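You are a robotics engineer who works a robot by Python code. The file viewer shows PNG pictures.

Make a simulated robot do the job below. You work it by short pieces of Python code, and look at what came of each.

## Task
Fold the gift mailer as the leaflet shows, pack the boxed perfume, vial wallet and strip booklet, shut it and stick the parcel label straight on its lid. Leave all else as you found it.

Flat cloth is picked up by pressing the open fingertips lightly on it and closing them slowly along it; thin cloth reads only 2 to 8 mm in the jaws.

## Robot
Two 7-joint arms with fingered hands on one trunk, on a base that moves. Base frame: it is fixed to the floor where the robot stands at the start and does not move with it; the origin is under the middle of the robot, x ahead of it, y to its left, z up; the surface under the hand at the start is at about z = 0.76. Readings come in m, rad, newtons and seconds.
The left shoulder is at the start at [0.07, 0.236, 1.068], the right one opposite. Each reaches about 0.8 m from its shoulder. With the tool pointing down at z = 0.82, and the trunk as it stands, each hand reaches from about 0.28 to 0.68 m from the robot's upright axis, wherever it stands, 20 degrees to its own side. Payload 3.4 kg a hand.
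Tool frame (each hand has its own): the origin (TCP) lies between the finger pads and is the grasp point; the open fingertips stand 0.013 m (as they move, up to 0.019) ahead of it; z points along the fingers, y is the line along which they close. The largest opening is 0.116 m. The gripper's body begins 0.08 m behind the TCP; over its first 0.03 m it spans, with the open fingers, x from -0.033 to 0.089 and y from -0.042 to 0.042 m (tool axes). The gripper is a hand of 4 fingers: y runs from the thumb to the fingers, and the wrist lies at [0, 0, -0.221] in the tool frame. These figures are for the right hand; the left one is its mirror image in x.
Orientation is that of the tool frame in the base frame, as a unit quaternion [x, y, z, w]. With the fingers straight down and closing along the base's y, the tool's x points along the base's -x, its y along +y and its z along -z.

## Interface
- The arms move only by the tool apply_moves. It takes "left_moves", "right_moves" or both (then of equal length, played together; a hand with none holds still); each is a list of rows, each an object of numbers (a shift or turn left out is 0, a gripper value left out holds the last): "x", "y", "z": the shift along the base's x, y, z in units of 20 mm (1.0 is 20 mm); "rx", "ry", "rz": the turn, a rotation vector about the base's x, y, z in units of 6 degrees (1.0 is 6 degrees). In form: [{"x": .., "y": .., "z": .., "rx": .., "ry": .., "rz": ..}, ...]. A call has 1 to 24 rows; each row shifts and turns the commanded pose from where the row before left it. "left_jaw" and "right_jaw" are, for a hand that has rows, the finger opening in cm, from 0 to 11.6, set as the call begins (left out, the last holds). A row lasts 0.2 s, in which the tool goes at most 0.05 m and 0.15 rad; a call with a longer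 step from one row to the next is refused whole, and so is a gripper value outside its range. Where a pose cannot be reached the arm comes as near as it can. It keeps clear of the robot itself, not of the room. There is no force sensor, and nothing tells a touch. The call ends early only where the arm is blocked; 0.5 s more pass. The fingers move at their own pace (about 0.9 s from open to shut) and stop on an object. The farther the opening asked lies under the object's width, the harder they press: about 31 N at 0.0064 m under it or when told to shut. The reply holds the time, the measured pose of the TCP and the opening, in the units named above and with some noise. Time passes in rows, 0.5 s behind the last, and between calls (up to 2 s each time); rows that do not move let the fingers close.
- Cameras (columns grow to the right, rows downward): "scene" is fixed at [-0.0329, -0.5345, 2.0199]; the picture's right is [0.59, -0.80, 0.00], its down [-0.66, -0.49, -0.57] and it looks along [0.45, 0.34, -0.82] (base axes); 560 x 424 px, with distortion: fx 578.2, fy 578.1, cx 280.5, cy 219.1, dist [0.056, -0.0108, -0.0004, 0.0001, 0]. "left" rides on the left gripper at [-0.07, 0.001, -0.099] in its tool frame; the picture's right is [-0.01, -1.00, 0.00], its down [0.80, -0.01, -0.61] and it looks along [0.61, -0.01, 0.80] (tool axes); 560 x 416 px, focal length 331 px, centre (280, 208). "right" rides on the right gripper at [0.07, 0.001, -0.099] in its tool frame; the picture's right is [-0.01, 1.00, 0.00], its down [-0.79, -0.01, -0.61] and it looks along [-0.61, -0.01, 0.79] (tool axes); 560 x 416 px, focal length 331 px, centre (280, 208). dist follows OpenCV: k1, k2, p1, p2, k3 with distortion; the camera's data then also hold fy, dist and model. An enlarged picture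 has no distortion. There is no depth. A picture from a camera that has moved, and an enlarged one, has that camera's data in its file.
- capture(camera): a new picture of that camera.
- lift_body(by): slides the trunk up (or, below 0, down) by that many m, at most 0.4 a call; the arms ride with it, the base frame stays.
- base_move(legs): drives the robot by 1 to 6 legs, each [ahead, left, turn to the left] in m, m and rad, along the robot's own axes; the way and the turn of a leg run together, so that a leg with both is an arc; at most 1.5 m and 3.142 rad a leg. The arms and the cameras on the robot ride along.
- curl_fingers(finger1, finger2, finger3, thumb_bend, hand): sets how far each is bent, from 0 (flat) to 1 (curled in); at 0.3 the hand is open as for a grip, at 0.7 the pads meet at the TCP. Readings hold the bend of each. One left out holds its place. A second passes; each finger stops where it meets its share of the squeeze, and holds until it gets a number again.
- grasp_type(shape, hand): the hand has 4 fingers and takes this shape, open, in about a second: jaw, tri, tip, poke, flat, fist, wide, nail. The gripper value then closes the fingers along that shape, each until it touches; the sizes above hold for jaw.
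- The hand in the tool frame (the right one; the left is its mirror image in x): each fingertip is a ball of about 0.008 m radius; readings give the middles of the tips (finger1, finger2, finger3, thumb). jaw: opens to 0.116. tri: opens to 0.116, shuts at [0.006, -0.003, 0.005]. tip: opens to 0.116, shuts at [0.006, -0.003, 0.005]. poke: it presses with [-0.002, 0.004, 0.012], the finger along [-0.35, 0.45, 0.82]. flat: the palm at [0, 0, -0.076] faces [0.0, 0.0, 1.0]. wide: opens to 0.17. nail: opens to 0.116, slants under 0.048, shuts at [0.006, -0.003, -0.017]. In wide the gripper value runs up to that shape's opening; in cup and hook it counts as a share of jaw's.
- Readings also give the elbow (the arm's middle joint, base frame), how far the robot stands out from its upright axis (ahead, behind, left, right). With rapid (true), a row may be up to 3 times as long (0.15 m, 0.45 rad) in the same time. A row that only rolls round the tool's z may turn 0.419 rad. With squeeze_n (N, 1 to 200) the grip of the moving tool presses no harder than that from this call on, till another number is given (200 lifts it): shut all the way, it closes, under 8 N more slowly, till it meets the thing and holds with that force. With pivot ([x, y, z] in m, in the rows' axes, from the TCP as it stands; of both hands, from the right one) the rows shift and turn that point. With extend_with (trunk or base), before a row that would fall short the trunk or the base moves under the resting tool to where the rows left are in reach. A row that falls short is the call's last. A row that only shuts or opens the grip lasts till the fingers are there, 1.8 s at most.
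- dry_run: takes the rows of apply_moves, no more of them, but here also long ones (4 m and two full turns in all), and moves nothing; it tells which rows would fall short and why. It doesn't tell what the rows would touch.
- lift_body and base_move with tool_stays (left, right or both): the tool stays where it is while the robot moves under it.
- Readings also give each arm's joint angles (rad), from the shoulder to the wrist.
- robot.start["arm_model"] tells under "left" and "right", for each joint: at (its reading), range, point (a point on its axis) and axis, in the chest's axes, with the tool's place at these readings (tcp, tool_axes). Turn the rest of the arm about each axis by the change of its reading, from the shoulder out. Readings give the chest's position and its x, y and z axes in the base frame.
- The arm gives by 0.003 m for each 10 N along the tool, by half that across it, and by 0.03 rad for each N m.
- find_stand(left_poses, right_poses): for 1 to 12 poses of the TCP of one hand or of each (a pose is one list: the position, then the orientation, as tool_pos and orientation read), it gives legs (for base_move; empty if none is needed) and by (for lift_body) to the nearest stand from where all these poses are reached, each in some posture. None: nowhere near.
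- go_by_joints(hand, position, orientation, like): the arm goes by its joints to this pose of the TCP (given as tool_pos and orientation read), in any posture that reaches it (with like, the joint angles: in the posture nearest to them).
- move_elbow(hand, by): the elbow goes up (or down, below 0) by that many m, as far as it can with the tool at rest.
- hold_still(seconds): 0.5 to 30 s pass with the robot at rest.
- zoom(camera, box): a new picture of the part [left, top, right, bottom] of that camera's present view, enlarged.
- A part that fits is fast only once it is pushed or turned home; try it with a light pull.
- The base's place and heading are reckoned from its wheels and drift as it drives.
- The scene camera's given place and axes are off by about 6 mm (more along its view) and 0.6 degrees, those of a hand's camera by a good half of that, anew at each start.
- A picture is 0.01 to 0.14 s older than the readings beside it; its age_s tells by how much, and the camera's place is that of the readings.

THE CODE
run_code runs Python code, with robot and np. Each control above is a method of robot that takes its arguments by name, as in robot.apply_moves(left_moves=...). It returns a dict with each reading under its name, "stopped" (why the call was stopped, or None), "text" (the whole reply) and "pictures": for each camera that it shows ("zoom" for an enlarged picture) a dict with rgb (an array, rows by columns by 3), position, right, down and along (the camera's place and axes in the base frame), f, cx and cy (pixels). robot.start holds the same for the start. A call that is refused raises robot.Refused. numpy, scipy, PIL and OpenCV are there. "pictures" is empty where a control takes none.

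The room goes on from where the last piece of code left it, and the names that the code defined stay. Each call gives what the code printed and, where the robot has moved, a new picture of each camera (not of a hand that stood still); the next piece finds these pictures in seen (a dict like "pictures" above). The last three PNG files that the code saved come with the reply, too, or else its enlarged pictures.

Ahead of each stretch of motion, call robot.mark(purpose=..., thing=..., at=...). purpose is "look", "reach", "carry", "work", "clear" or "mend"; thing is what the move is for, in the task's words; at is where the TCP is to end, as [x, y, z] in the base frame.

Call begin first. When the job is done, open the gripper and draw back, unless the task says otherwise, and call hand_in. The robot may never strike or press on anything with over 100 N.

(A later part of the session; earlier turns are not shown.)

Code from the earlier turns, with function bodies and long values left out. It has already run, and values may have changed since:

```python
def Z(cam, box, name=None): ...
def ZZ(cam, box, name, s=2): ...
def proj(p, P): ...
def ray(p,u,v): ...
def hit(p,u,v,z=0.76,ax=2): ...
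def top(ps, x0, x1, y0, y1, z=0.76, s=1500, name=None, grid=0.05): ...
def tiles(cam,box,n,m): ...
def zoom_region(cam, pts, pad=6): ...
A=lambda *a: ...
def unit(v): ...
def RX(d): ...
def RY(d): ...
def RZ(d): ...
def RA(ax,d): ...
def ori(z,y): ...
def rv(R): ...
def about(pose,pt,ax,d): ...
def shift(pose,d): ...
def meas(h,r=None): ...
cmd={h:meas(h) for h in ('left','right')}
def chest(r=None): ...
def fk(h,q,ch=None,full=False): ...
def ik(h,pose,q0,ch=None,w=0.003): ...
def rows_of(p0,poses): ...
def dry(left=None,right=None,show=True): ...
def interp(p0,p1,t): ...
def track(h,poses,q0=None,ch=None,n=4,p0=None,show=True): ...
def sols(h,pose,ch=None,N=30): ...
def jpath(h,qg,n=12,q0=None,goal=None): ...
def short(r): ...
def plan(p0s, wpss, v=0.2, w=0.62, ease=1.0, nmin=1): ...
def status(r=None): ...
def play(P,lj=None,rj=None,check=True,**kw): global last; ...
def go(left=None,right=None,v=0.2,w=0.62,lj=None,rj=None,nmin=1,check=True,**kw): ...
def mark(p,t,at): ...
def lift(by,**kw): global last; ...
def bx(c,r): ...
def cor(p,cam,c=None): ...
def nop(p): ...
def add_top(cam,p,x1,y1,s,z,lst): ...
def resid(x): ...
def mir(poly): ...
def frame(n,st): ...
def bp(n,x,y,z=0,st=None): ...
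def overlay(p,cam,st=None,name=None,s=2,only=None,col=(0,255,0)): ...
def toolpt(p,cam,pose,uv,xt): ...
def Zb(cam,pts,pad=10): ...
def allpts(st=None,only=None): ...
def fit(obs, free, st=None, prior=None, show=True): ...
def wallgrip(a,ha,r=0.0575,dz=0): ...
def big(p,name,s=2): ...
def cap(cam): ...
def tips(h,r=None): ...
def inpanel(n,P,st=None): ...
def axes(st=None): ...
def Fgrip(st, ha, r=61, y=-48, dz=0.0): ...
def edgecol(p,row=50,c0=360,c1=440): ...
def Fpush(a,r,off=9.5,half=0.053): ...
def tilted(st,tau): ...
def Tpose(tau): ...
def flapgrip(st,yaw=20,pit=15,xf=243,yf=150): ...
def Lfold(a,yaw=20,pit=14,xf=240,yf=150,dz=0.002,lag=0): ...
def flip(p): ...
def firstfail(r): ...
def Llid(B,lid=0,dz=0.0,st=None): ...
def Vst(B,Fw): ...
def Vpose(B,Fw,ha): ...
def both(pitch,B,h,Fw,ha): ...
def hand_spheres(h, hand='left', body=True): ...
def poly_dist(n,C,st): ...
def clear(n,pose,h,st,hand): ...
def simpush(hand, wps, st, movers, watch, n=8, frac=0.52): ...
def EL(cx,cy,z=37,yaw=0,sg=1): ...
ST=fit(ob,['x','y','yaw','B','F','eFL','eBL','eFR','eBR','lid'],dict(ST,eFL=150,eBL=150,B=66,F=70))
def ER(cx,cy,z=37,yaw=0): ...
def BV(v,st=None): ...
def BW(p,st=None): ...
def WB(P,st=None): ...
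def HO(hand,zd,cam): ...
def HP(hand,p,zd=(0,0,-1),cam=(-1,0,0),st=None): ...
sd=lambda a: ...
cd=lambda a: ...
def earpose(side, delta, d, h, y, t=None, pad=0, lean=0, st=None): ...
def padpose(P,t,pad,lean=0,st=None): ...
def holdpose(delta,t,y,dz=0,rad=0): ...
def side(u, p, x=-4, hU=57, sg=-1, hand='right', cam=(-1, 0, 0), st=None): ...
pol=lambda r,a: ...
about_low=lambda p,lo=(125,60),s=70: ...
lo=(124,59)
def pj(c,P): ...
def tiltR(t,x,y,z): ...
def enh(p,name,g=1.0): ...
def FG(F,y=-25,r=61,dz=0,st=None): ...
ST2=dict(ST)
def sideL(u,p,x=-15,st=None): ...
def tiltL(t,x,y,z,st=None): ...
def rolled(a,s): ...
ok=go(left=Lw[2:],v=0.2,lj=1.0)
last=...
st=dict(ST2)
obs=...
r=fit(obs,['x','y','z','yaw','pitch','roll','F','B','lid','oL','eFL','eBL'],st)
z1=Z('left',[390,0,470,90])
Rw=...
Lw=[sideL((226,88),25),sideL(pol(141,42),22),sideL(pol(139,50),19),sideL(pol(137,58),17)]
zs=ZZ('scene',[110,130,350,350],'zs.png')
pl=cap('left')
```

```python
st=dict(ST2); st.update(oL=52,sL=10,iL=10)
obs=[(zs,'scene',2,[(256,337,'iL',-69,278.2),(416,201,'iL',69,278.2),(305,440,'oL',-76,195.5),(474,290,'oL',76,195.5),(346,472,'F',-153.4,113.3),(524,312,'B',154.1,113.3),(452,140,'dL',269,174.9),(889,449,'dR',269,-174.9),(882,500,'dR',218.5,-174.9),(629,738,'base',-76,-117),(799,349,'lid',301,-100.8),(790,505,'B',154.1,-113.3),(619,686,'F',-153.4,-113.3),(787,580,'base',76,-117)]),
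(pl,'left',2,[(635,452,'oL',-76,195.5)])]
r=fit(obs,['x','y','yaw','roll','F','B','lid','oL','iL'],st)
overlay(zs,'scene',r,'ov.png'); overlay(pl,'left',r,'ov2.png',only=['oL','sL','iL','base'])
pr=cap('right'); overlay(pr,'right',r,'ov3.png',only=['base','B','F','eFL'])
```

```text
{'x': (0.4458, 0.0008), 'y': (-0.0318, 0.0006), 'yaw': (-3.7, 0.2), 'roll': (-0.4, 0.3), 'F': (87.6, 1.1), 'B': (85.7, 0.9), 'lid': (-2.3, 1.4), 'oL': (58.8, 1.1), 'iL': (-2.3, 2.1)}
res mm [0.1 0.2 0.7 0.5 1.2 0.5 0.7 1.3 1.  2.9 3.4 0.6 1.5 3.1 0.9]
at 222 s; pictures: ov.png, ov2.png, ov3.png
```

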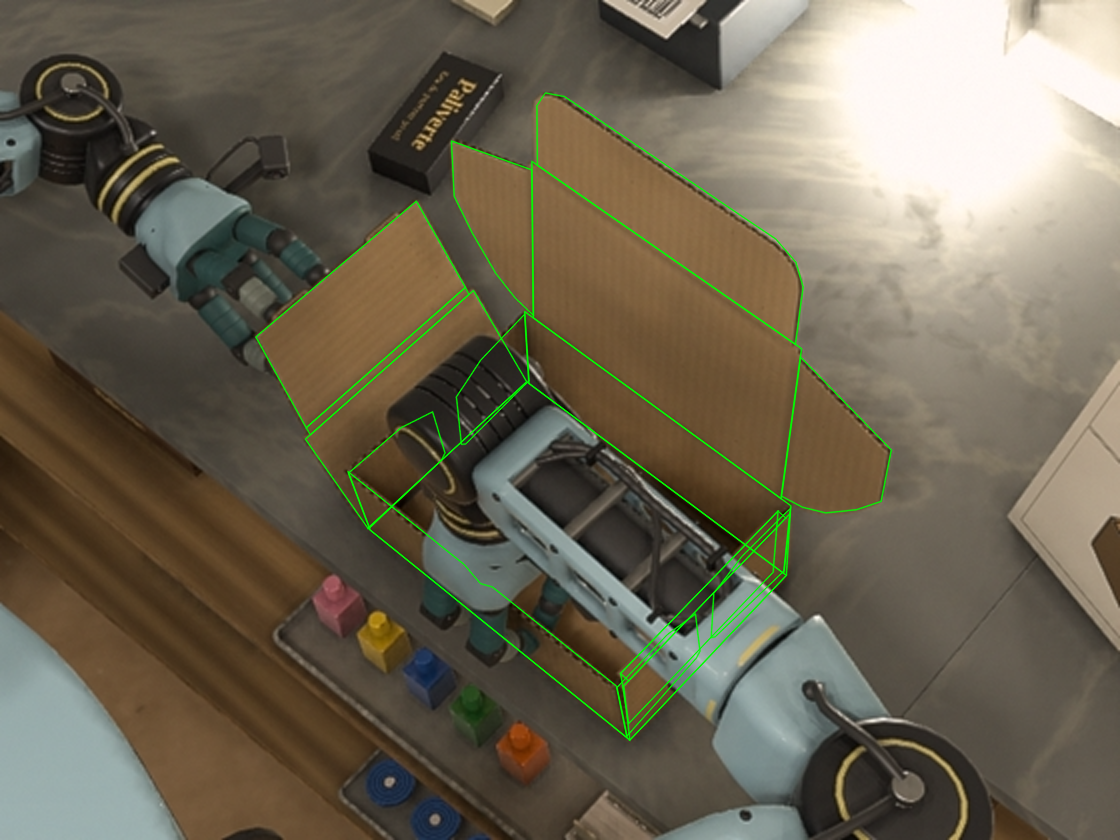

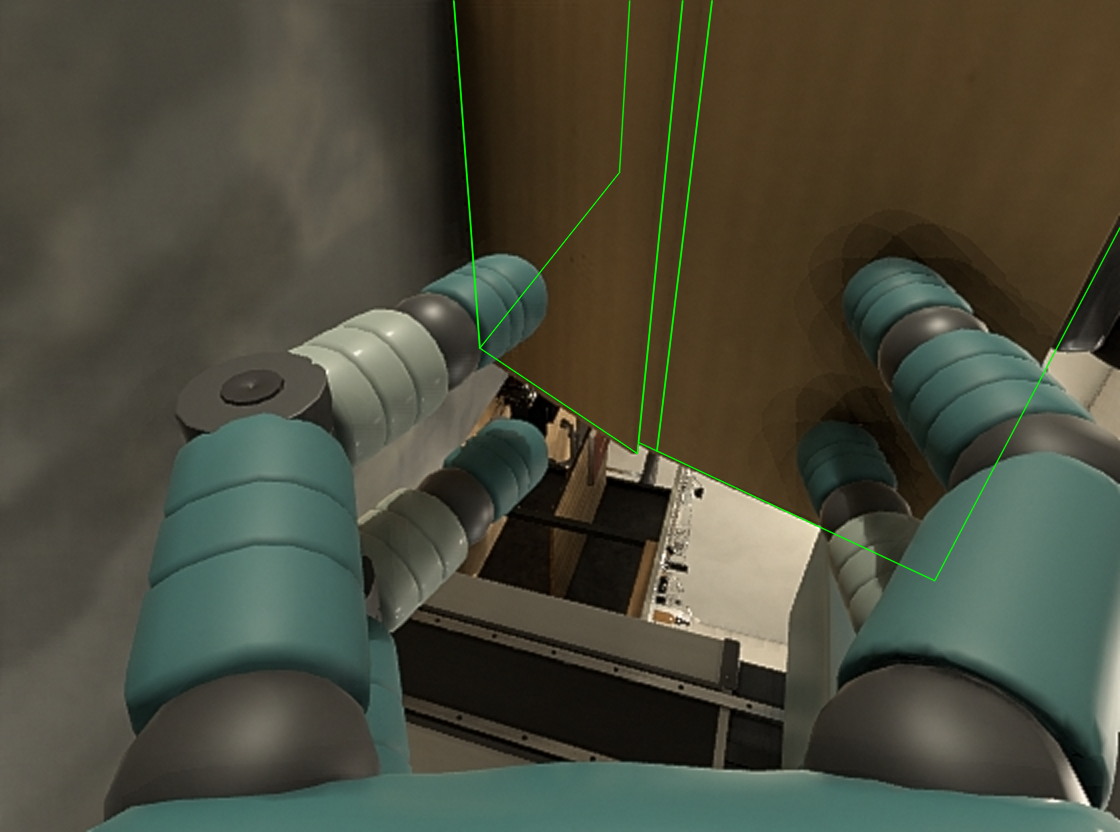

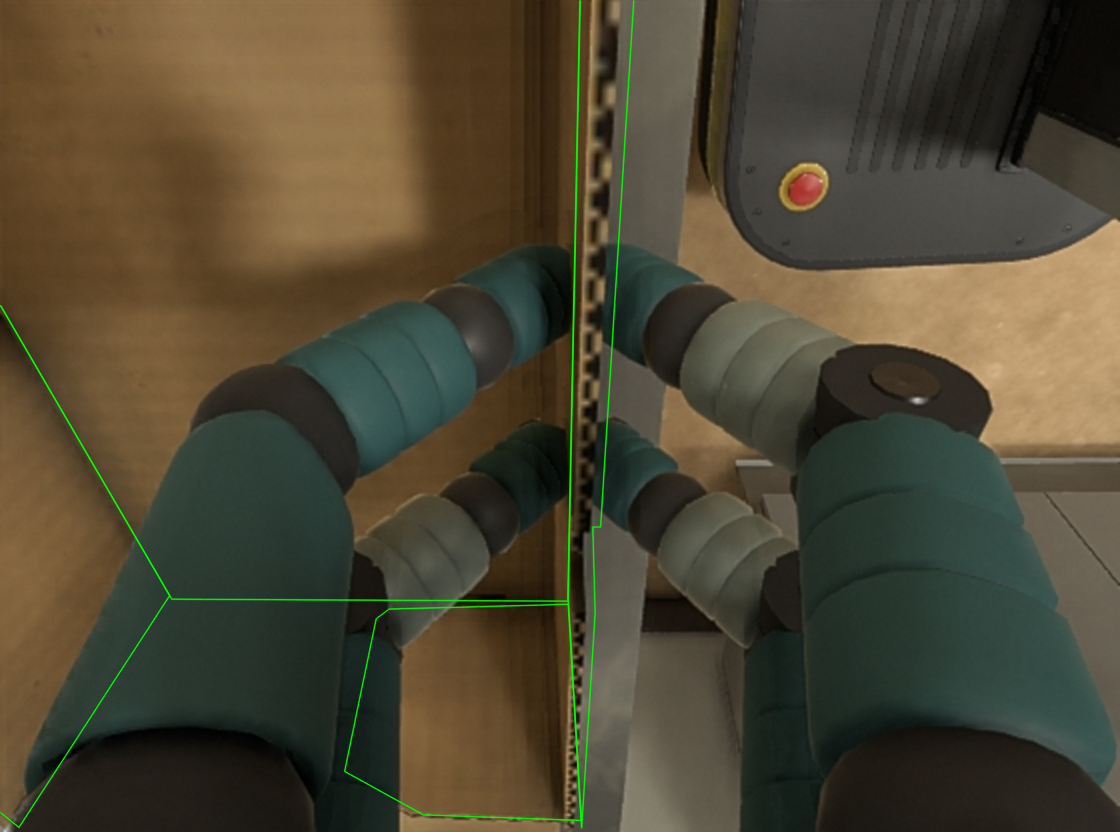

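```python
ST.update(r); ST.update(roll=0,y=-0.0313,yaw=-3.5,oL=60,sL=8,iL=8,F=87,B=85.5)
ST2=ST
liftB=[sideL(pol(134,74),17,x=-17),sideL(pol(131,88),22,x=-19),sideL(pol(126,98),28,x=-20),sideL(about_low(36,lo),36,x=-20)]
mark('work','gift mailer left side wall up',liftB[-1][0])
go(left=liftB,v=0.11,squeeze_n=30); status(); print([WB(t).round(1) for t in tips('left')])
pl=cap('left'); st=dict(ST); st.update(oL=90,sL=24,iL=24,eFL=91,eBL=91)
overlay(pl,'left',st,'ov2.png',only=['oL','sL','iL','base'])
zs=ZZ('scene',[150,150,330,330],'zs.png'); overlay(zs,'scene',st,'ov.png')
```

```text
left [0.4318 0.0907 0.8344] err mm [-1.4  0.6  1.4] deg [-0.2 -0.3 -0.2] w 0.0549 q [ 0.76  0.99 -1.    1.83 -1.17  1.03 -1.17] elb [0.2  0.45 0.99]
right [ 0.3699 -0.0499  0.8205] err mm [-3.8  0.5  4.5] deg [0.3 0.  0. ] w 0.0 q [ 1.26  0.53 -1.45  2.03  1.3  -1.64 -1.63] elb [ 0.31 -0.35  1.03]
stopped None t 223.7 chest [0.0022, 0.0027, 1.097] base [-0.0016, -0.001, -0.0]
[array([ -2.3, 125.3,  60.7]), array([-39.8, 125.5,  61.2]), array([-40.7,  82.5, 117.9]), array([ -3.2,  82.4, 116.3])]
at 224 s; pictures: scene, left, ov2.png, zs.png, ov.png
```

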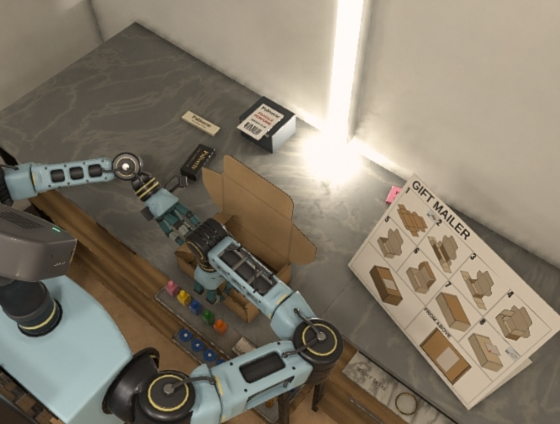

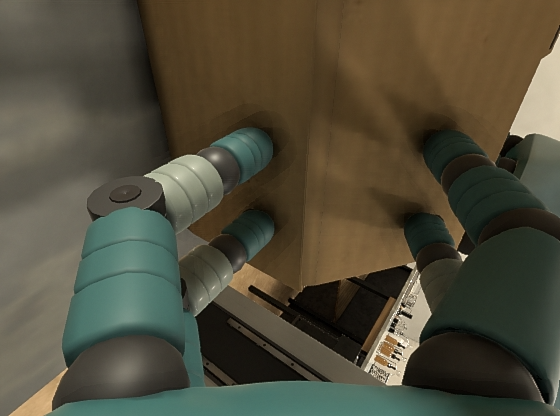

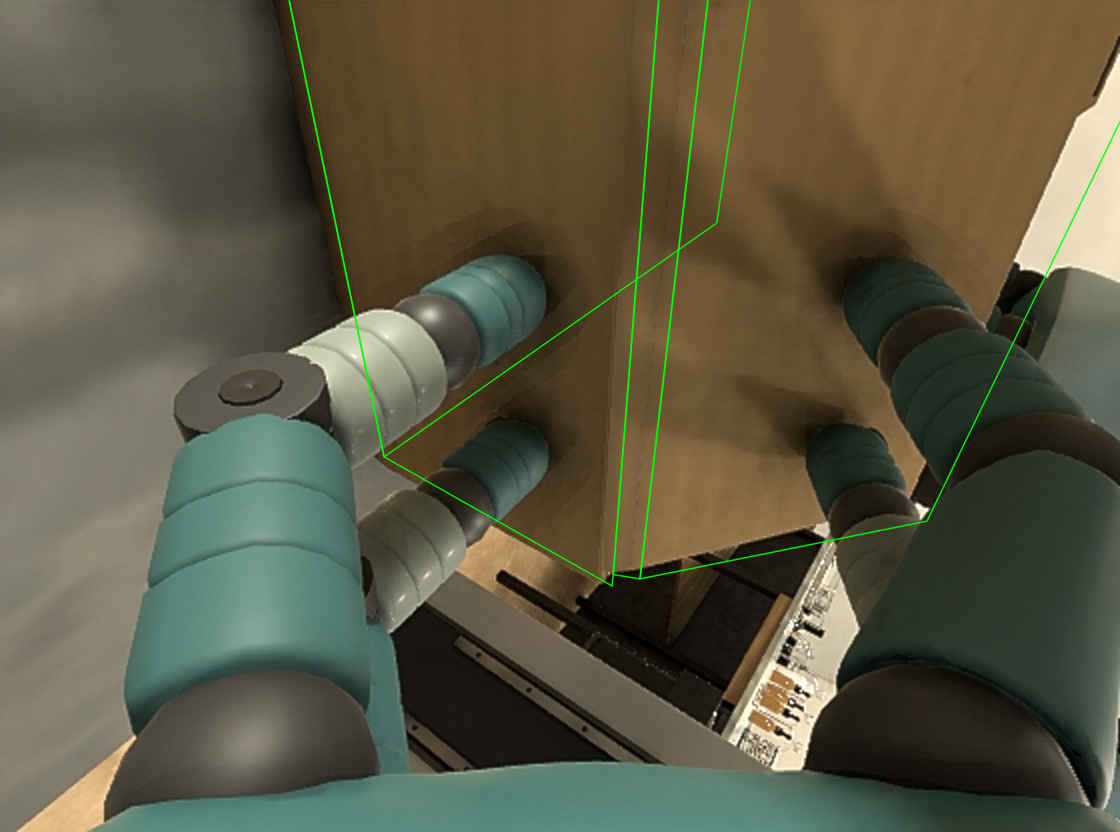

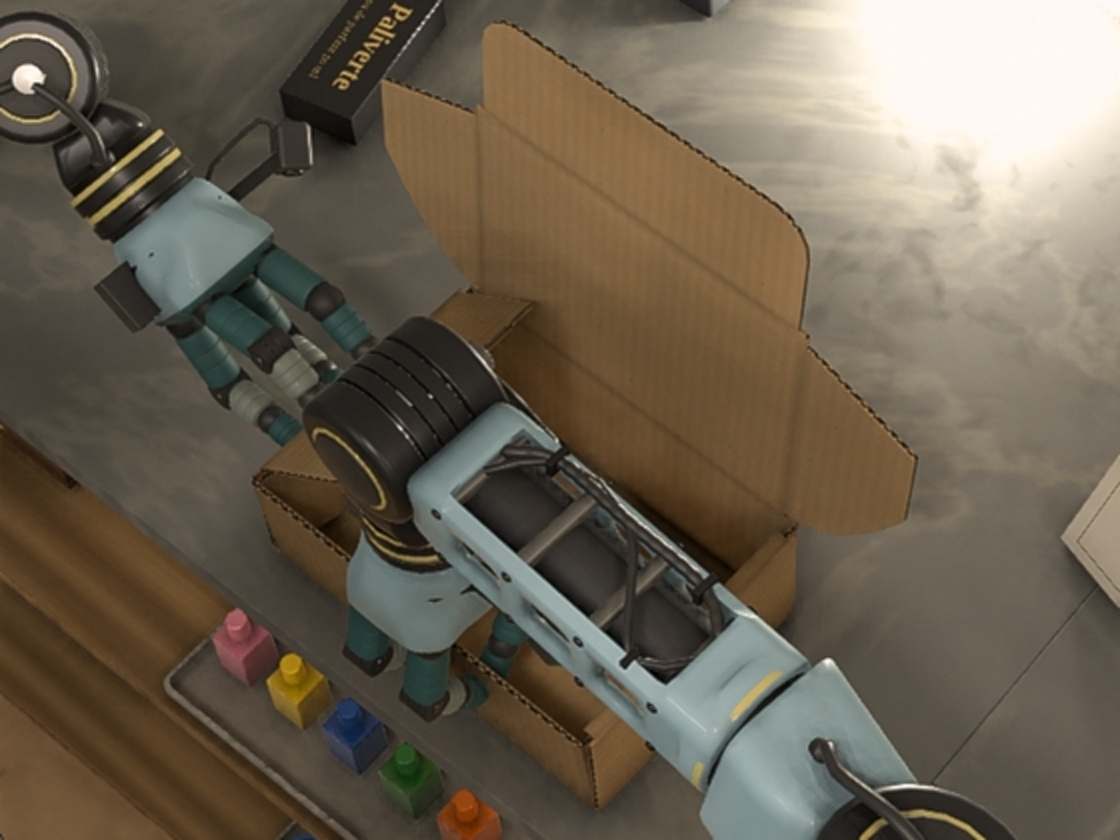

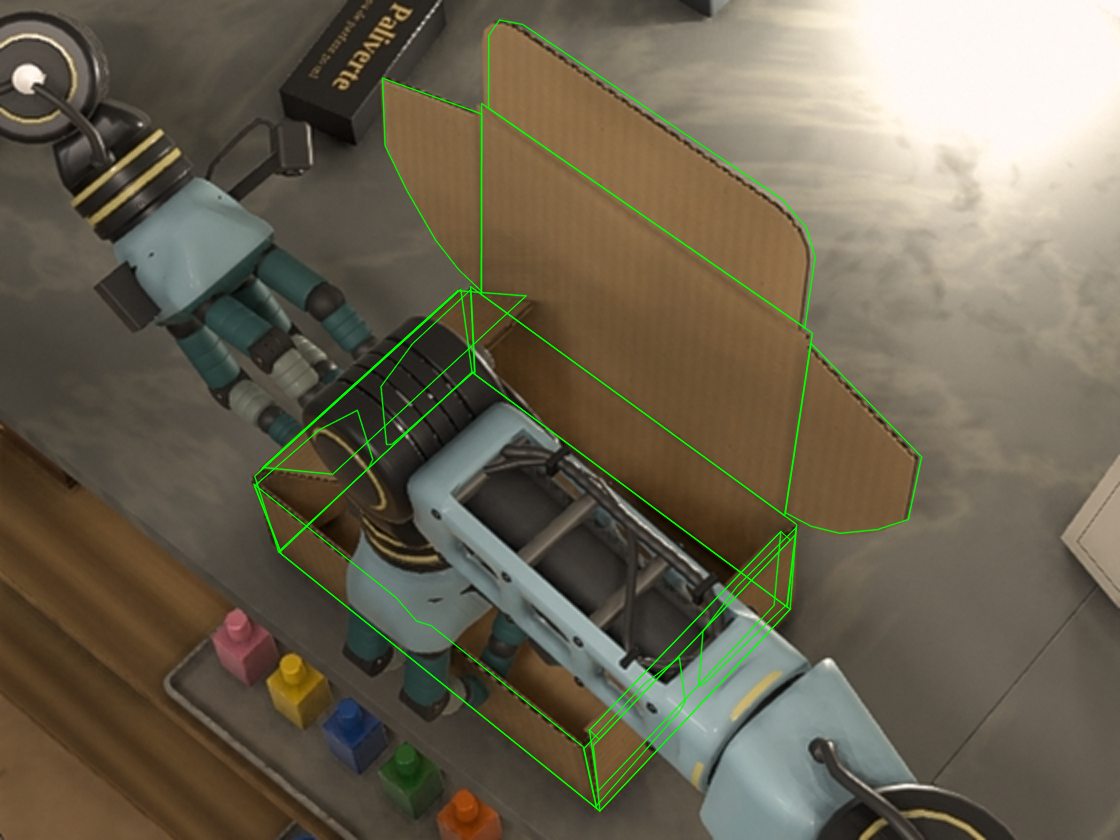

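```python
roll=[sideL(about_low(p,lo),p,x=-20) for p in (50,64,77,90)]
mark('work','gift mailer left inner wall rolled over the ears',roll[-1][0])
go(left=roll,v=0.1,w=0.55); status(); print([WB(t).round(1) for t in tips('left')])
pl=cap('left'); st=dict(ST); st.update(oL=90,sL=58,iL=58,eFL=91,eBL=91)
overlay(pl,'left',st,'ov2.png',only=['oL','sL','iL','base'])
pr=cap('right'); big(pr,'right.png')
zs=ZZ('scene',[150,150,330,330],'zs.png')
```

```text
left [0.4322 0.081  0.8254] err mm [-0.4  0.3  0.9] deg [-0.4 -0.3 -0.1] w 0.0571 q [ 1.24  0.56 -1.36  1.84 -1.83  1.66 -0.39] elb [0.3  0.36 1.03]
right [ 0.3701 -0.0499  0.8204] err mm [-3.6  0.5  4.4] deg [ 0.5  0.2 -0.1] w 0.0 q [ 1.26  0.53 -1.45  2.03  1.3  -1.64 -1.63] elb [ 0.31 -0.35  1.03]
stopped None t 226.5 chest [0.0026, 0.0019, 1.097] base [-0.0016, -0.0011, -0.0]
[array([ -1.5, 126.2,  59.8]), array([-38.7, 126.3,  59.7]), array([-39.4,  55.8,  60.3]), array([-1.9, 54.4, 58.9])]
at 227 s; pictures: scene, left, ov2.png, right.png, zs.png
```

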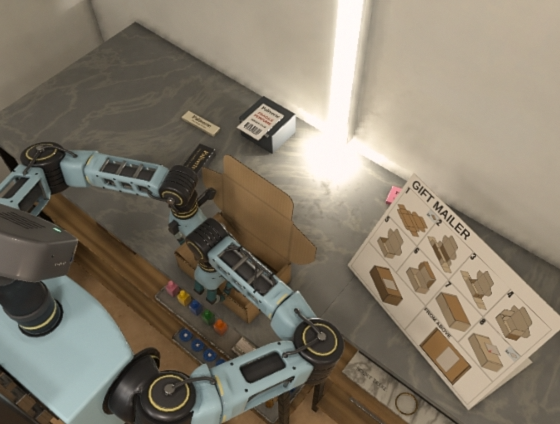

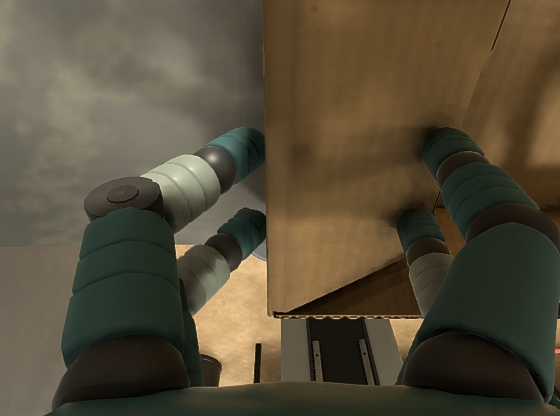

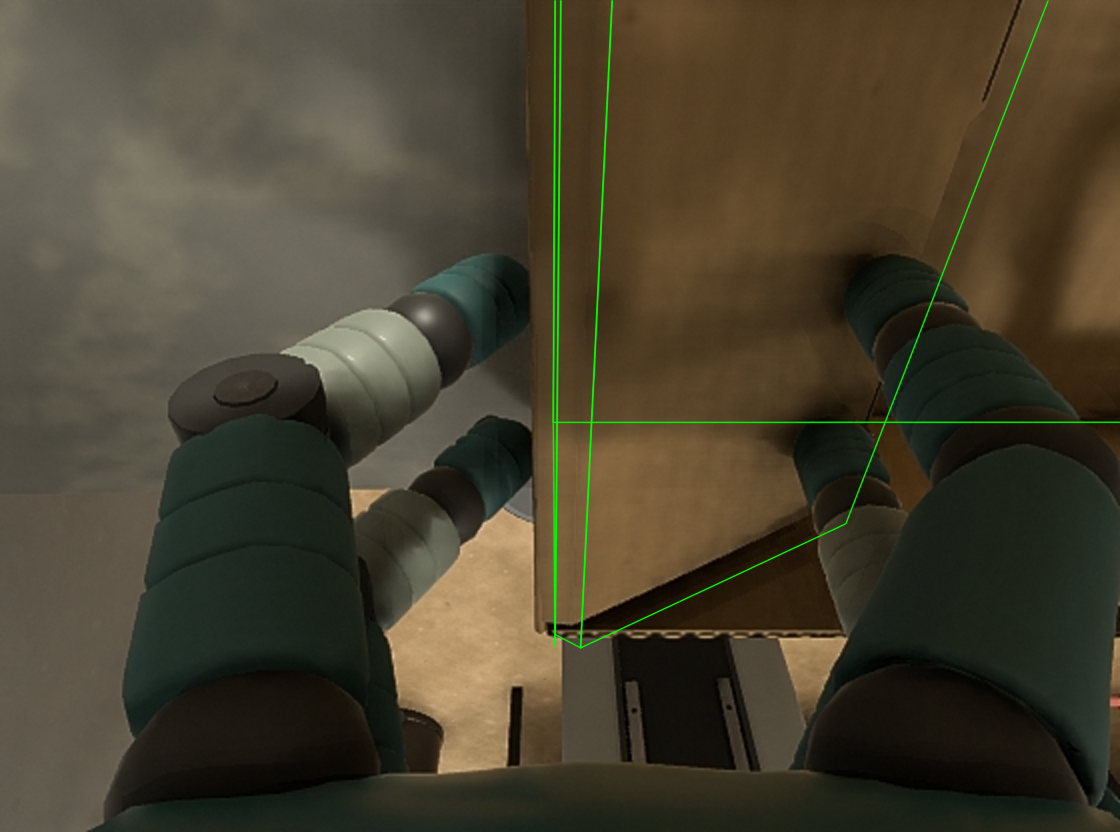

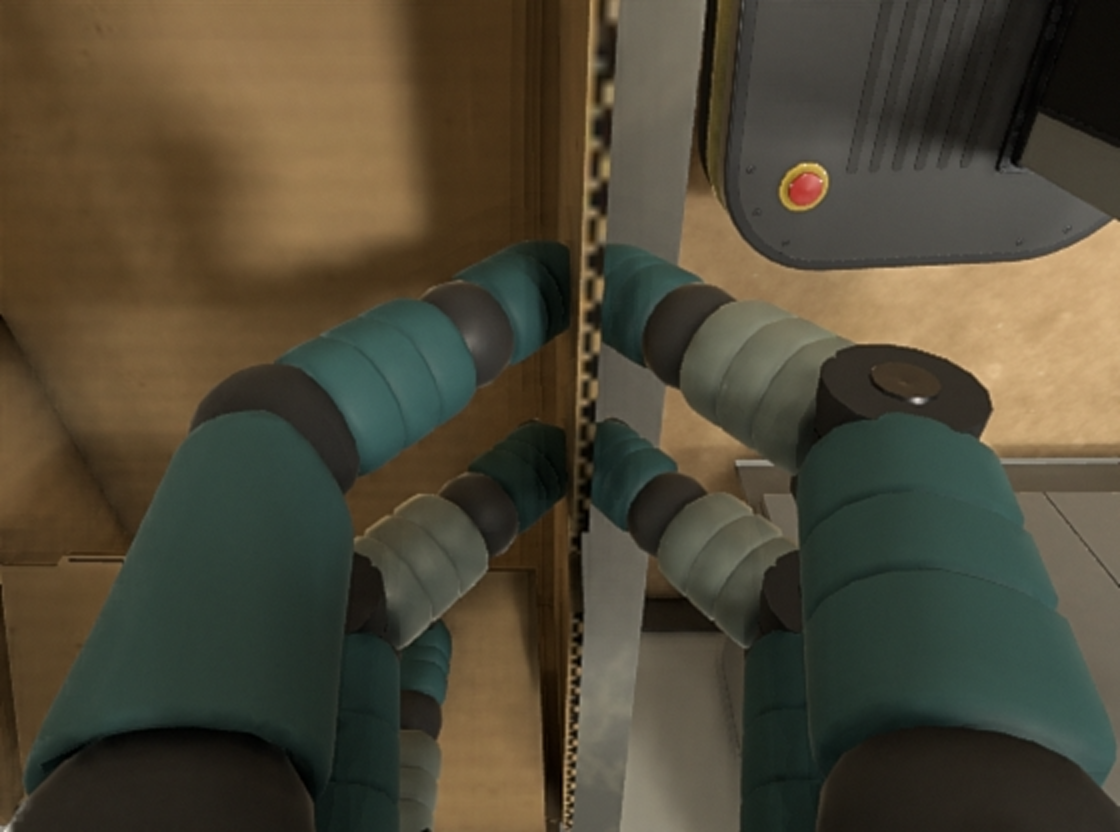

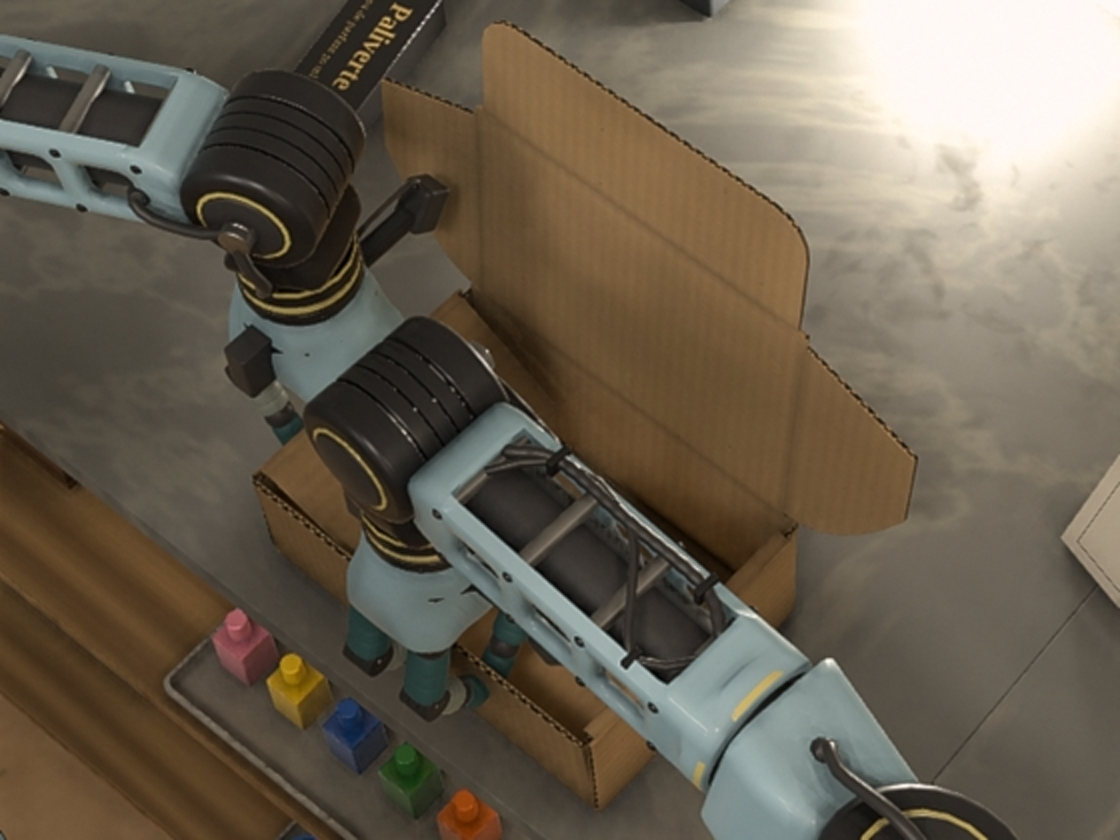

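```python
W=[tiltL(12,-12,112,50),tiltL(26,0,113,41),tiltL(38,11,113,37)]
mark('work','gift mailer left inner wall, tabs into the slots',tiltL(40,13,113,28)[0])
go(left=W,v=0.07,w=0.55); status(); print([WB(t).round(1) for t in tips('left')])
go(left=[tiltL(40,13.5,113,28.5)],v=0.025); status(); print([WB(t).round(1) for t in tips('left')])
pl=cap('left'); big(pl,'left.png')
pr=cap('right'); big(pr,'right.png')
zs=ZZ('scene',[150,150,330,330],'zs.png')
```

```text
left [0.4629 0.0794 0.7992] err mm [-0.8 -1.4  1.7] deg [ 0.   0.  -0.4] w 0.057 q [ 1.14  0.69 -1.6   2.17 -2.67  1.44 -0.07] elb [0.28 0.39 1.  ]
right [ 0.3702 -0.05    0.8204] err mm [-3.5  0.4  4.4] deg [ 0.5  0.2 -0.1] w 0.0 q [ 1.26  0.53 -1.45  2.02  1.3  -1.64 -1.63] elb [ 0.31 -0.35  1.03]
stopped None t 228.9 chest [0.001, 0.0011, 1.0999] base [-0.0016, -0.0011, -0.0]
[array([ 28.4, 126.4,  46.3]), array([ -1. , 126.7,  23.5]), array([-0.5, 60.5, 20.6]), array([27.3, 54.1, 45.8])]
left [0.4641 0.0796 0.7919] err mm [-2.1 -1.1  2.9] deg [ 0.4  0.3 -0.3] w 0.0569 q [ 1.13  0.68 -1.62  2.16 -2.74  1.44 -0.06] elb [0.28 0.39 1.  ]
right [ 0.3702 -0.05    0.8204] err mm [-3.5  0.4  4.4] deg [ 0.5  0.2 -0.1] w 0.0 q [ 1.26  0.53 -1.45  2.02  1.3  -1.64 -1.63] elb [ 0.31 -0.35  1.03]
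stopped None t 230.0 chest [0.0007, 0.0011, 1.1001] base [-0.0016, -0.0011, -0.0]
[array([ 29.4, 126.7,  39.6]), array([ -0.1, 125.9,  16. ]), array([-1.7, 48.2, 16.5]), array([28.4, 54.4, 38.6])]
at 230 s; pictures: scene, left, left.png, right.png, zs.png
```

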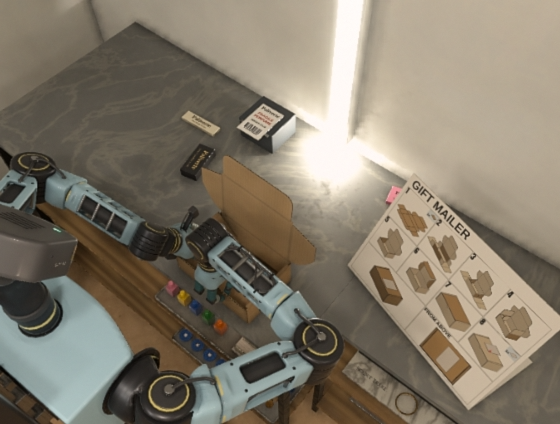

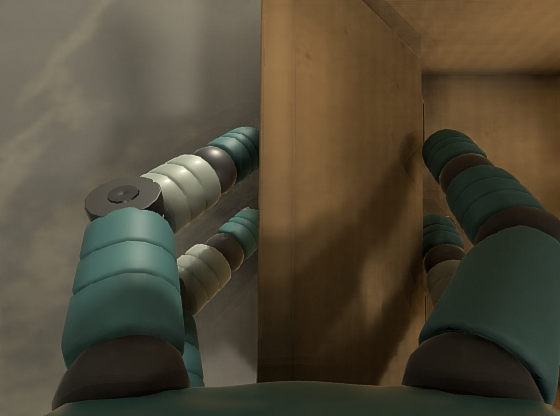

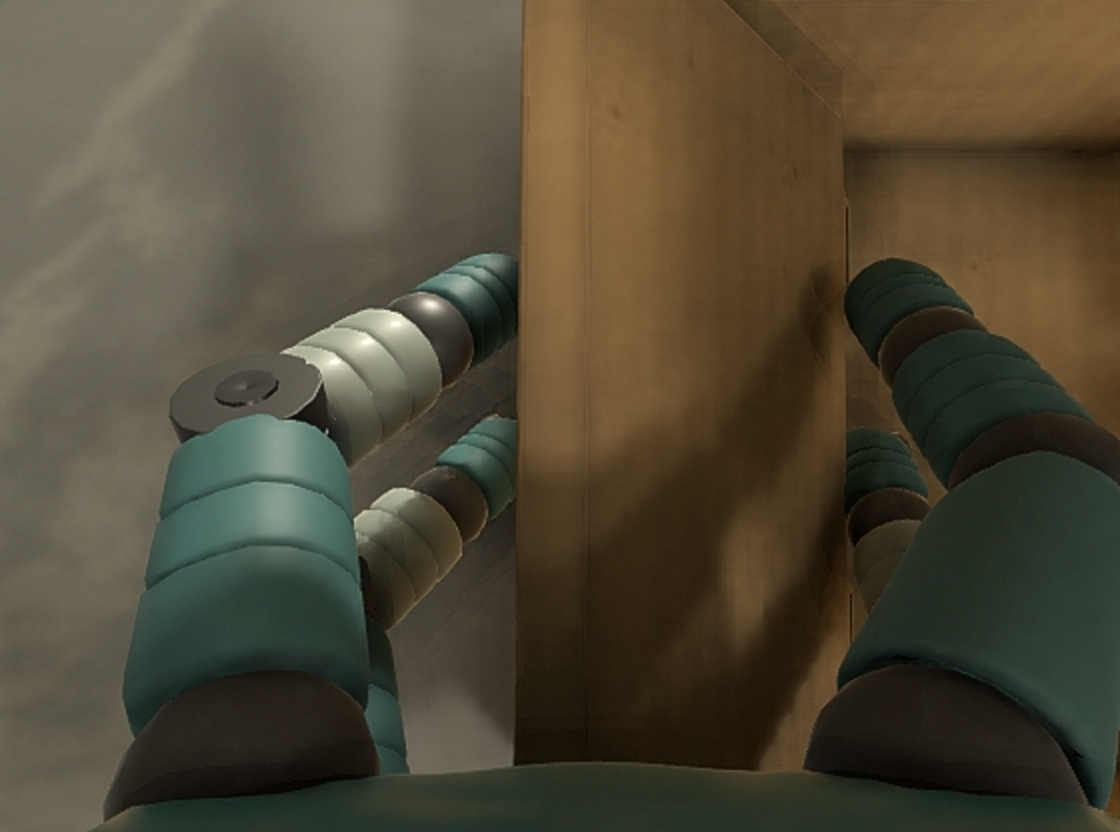

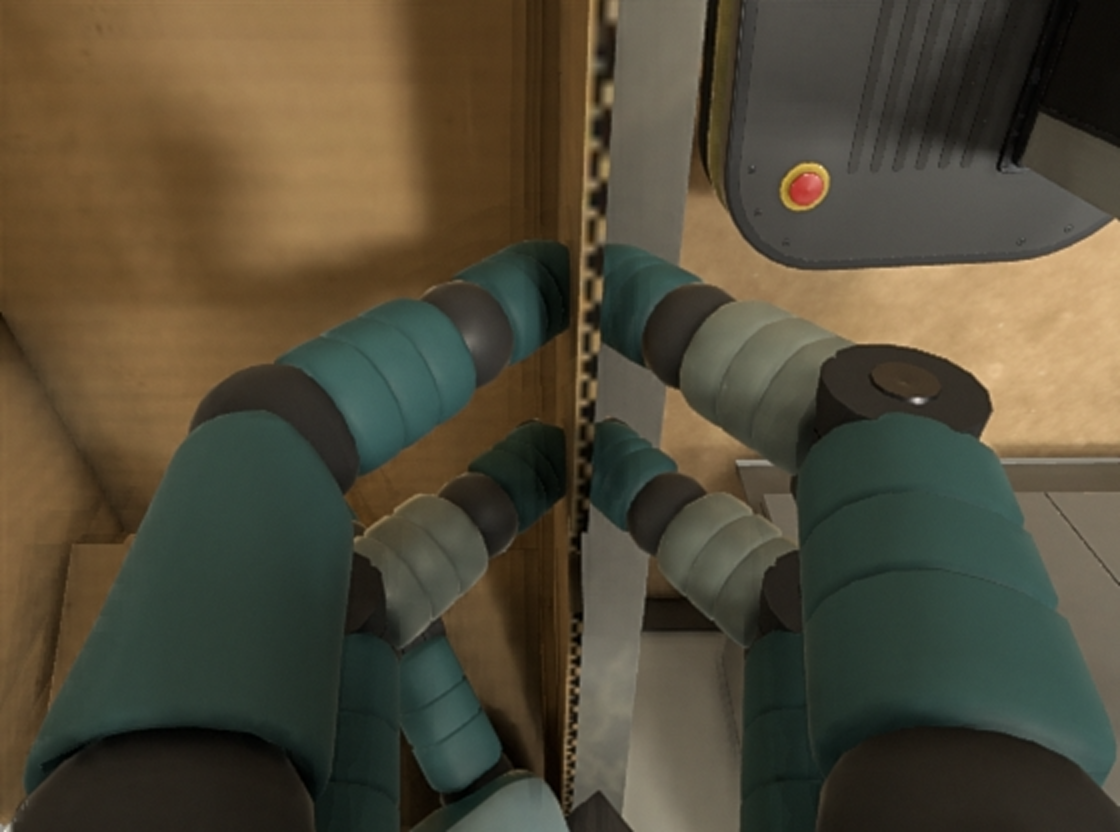

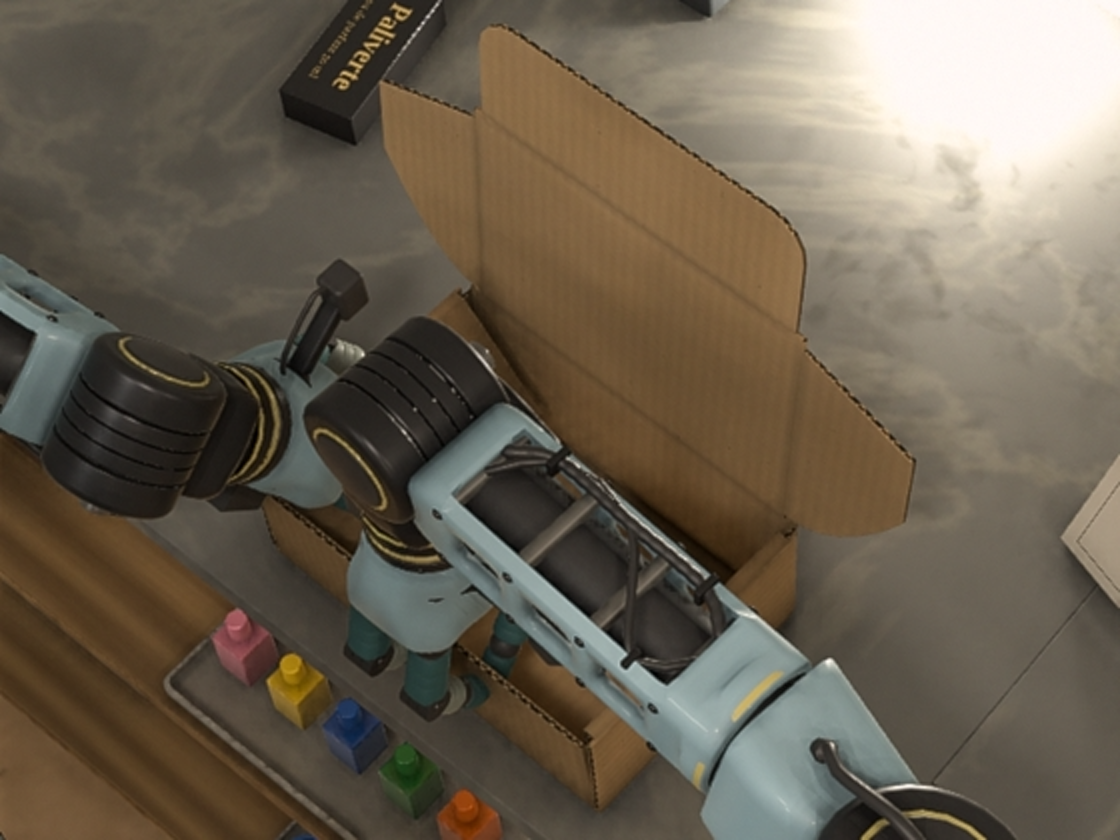

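```python
go(left=[tiltL(40.5,14,113.5,27.5)],lj=0,nmin=2,squeeze_n=24); status(); print(last['left_fingertips']); print([WB(t).round(1) for t in tips('left')])
pl=cap('left'); big(pl,'left.png')
pr=cap('right'); big(pr,'right.png')
z5=ZZ('scene',[207,201,239,225],'z5.png')
```

```text
left [0.4644 0.079  0.791 ] err mm [-2.3 -2.1  3. ] deg [ 0.4  1.2 -0.2] w 0.0578 q [ 1.13  0.68 -1.62  2.16 -2.73  1.43 -0.06] elb [0.28 0.39 1.  ]
right [ 0.3702 -0.0501  0.8204] err mm [-3.5  0.3  4.4] deg [ 0.5  0.2 -0.1] w 0.0 q [ 1.26  0.53 -1.45  2.02  1.3  -1.64 -1.63] elb [ 0.31 -0.35  1.03]
stopped None t 231.0 chest [0.0006, 0.0009, 1.0999] base [-0.0016, -0.0011, -0.0]
[[-0.0189, 0.0138, 0.0048], [0.0189, 0.0139, 0.0045], [0.019, -0.0581, 0.0039], [-0.0177, -0.0465, 0.0045]]
[array([ 29.5, 124.9,  38.8]), array([  0.1, 125.3,  15.1]), array([-0.6, 53.3, 15.1]), array([28.2, 64.6, 38. ])]
at 231 s; pictures: scene, left, left.png, right.png, z5.png
```

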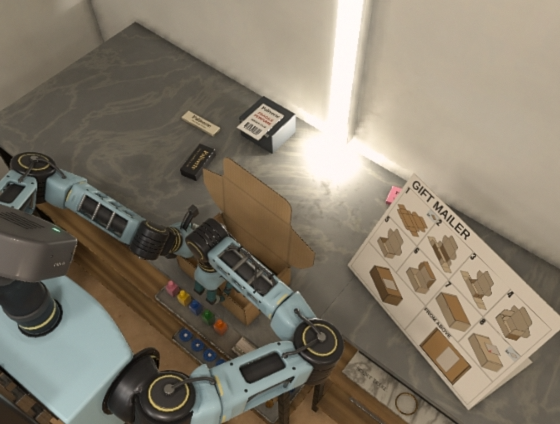

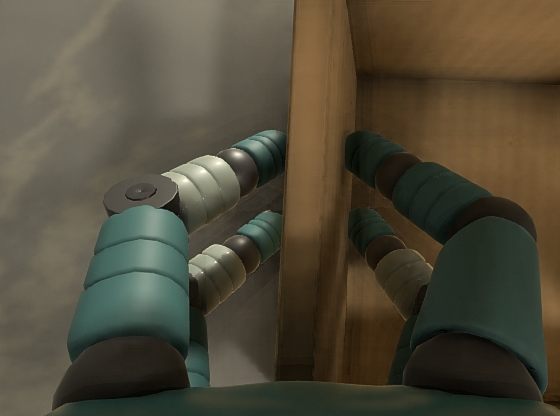

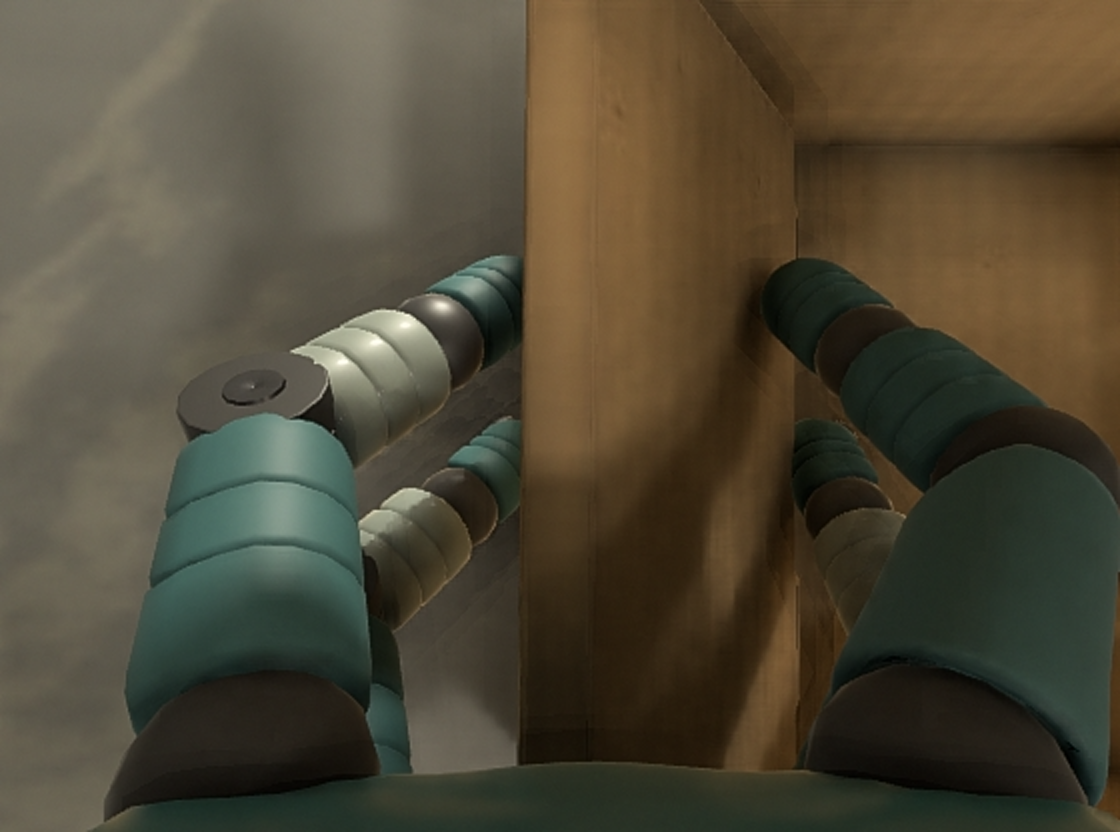

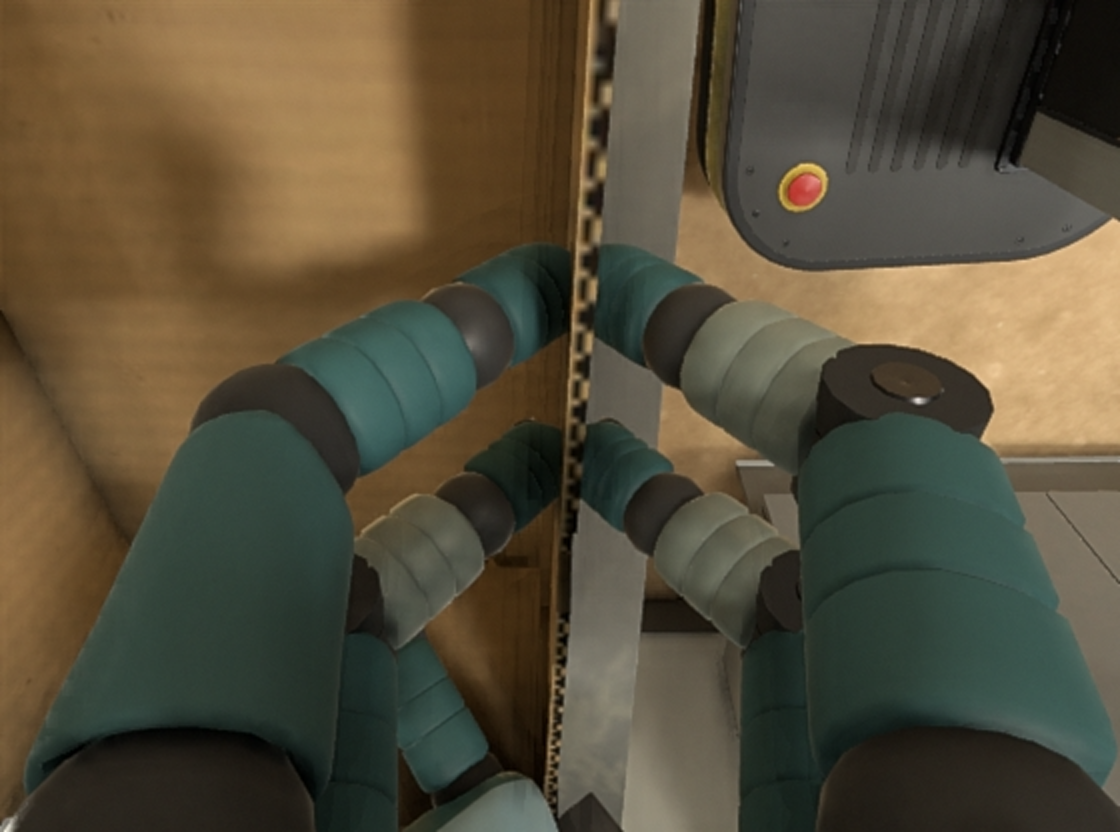

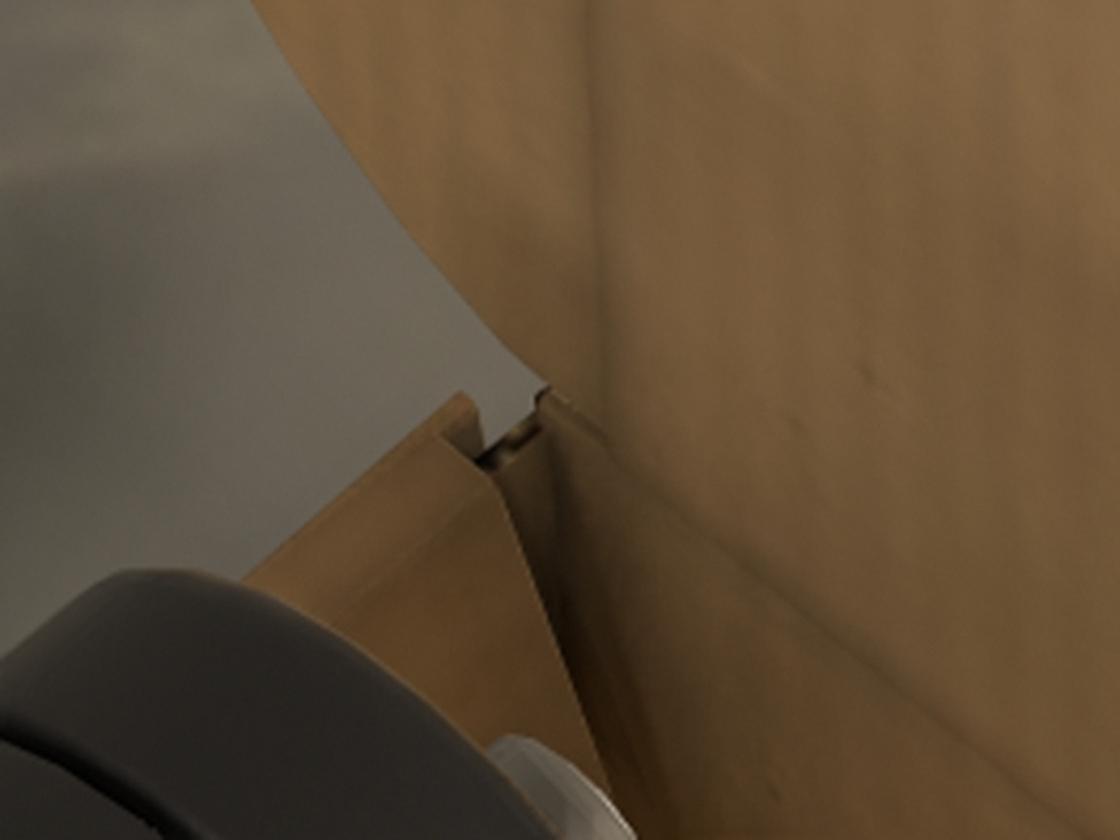

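```python
rr=robot.capture(camera='left'); print(rr.get('clock'), rr.get('left_fingertips'))
if 'left_fingertips' in rr:
    last=rr; status(); print([WB(t).round(1) for t in tips('left')])
pl=cap('left'); big(pl,'left.png')
pr=cap('right'); big(pr,'right.png')
z5=ZZ('scene',[207,201,239,225],'z5.png')
```

```text
None None
at 231 s; pictures: left.png, right.png, z5.png
```

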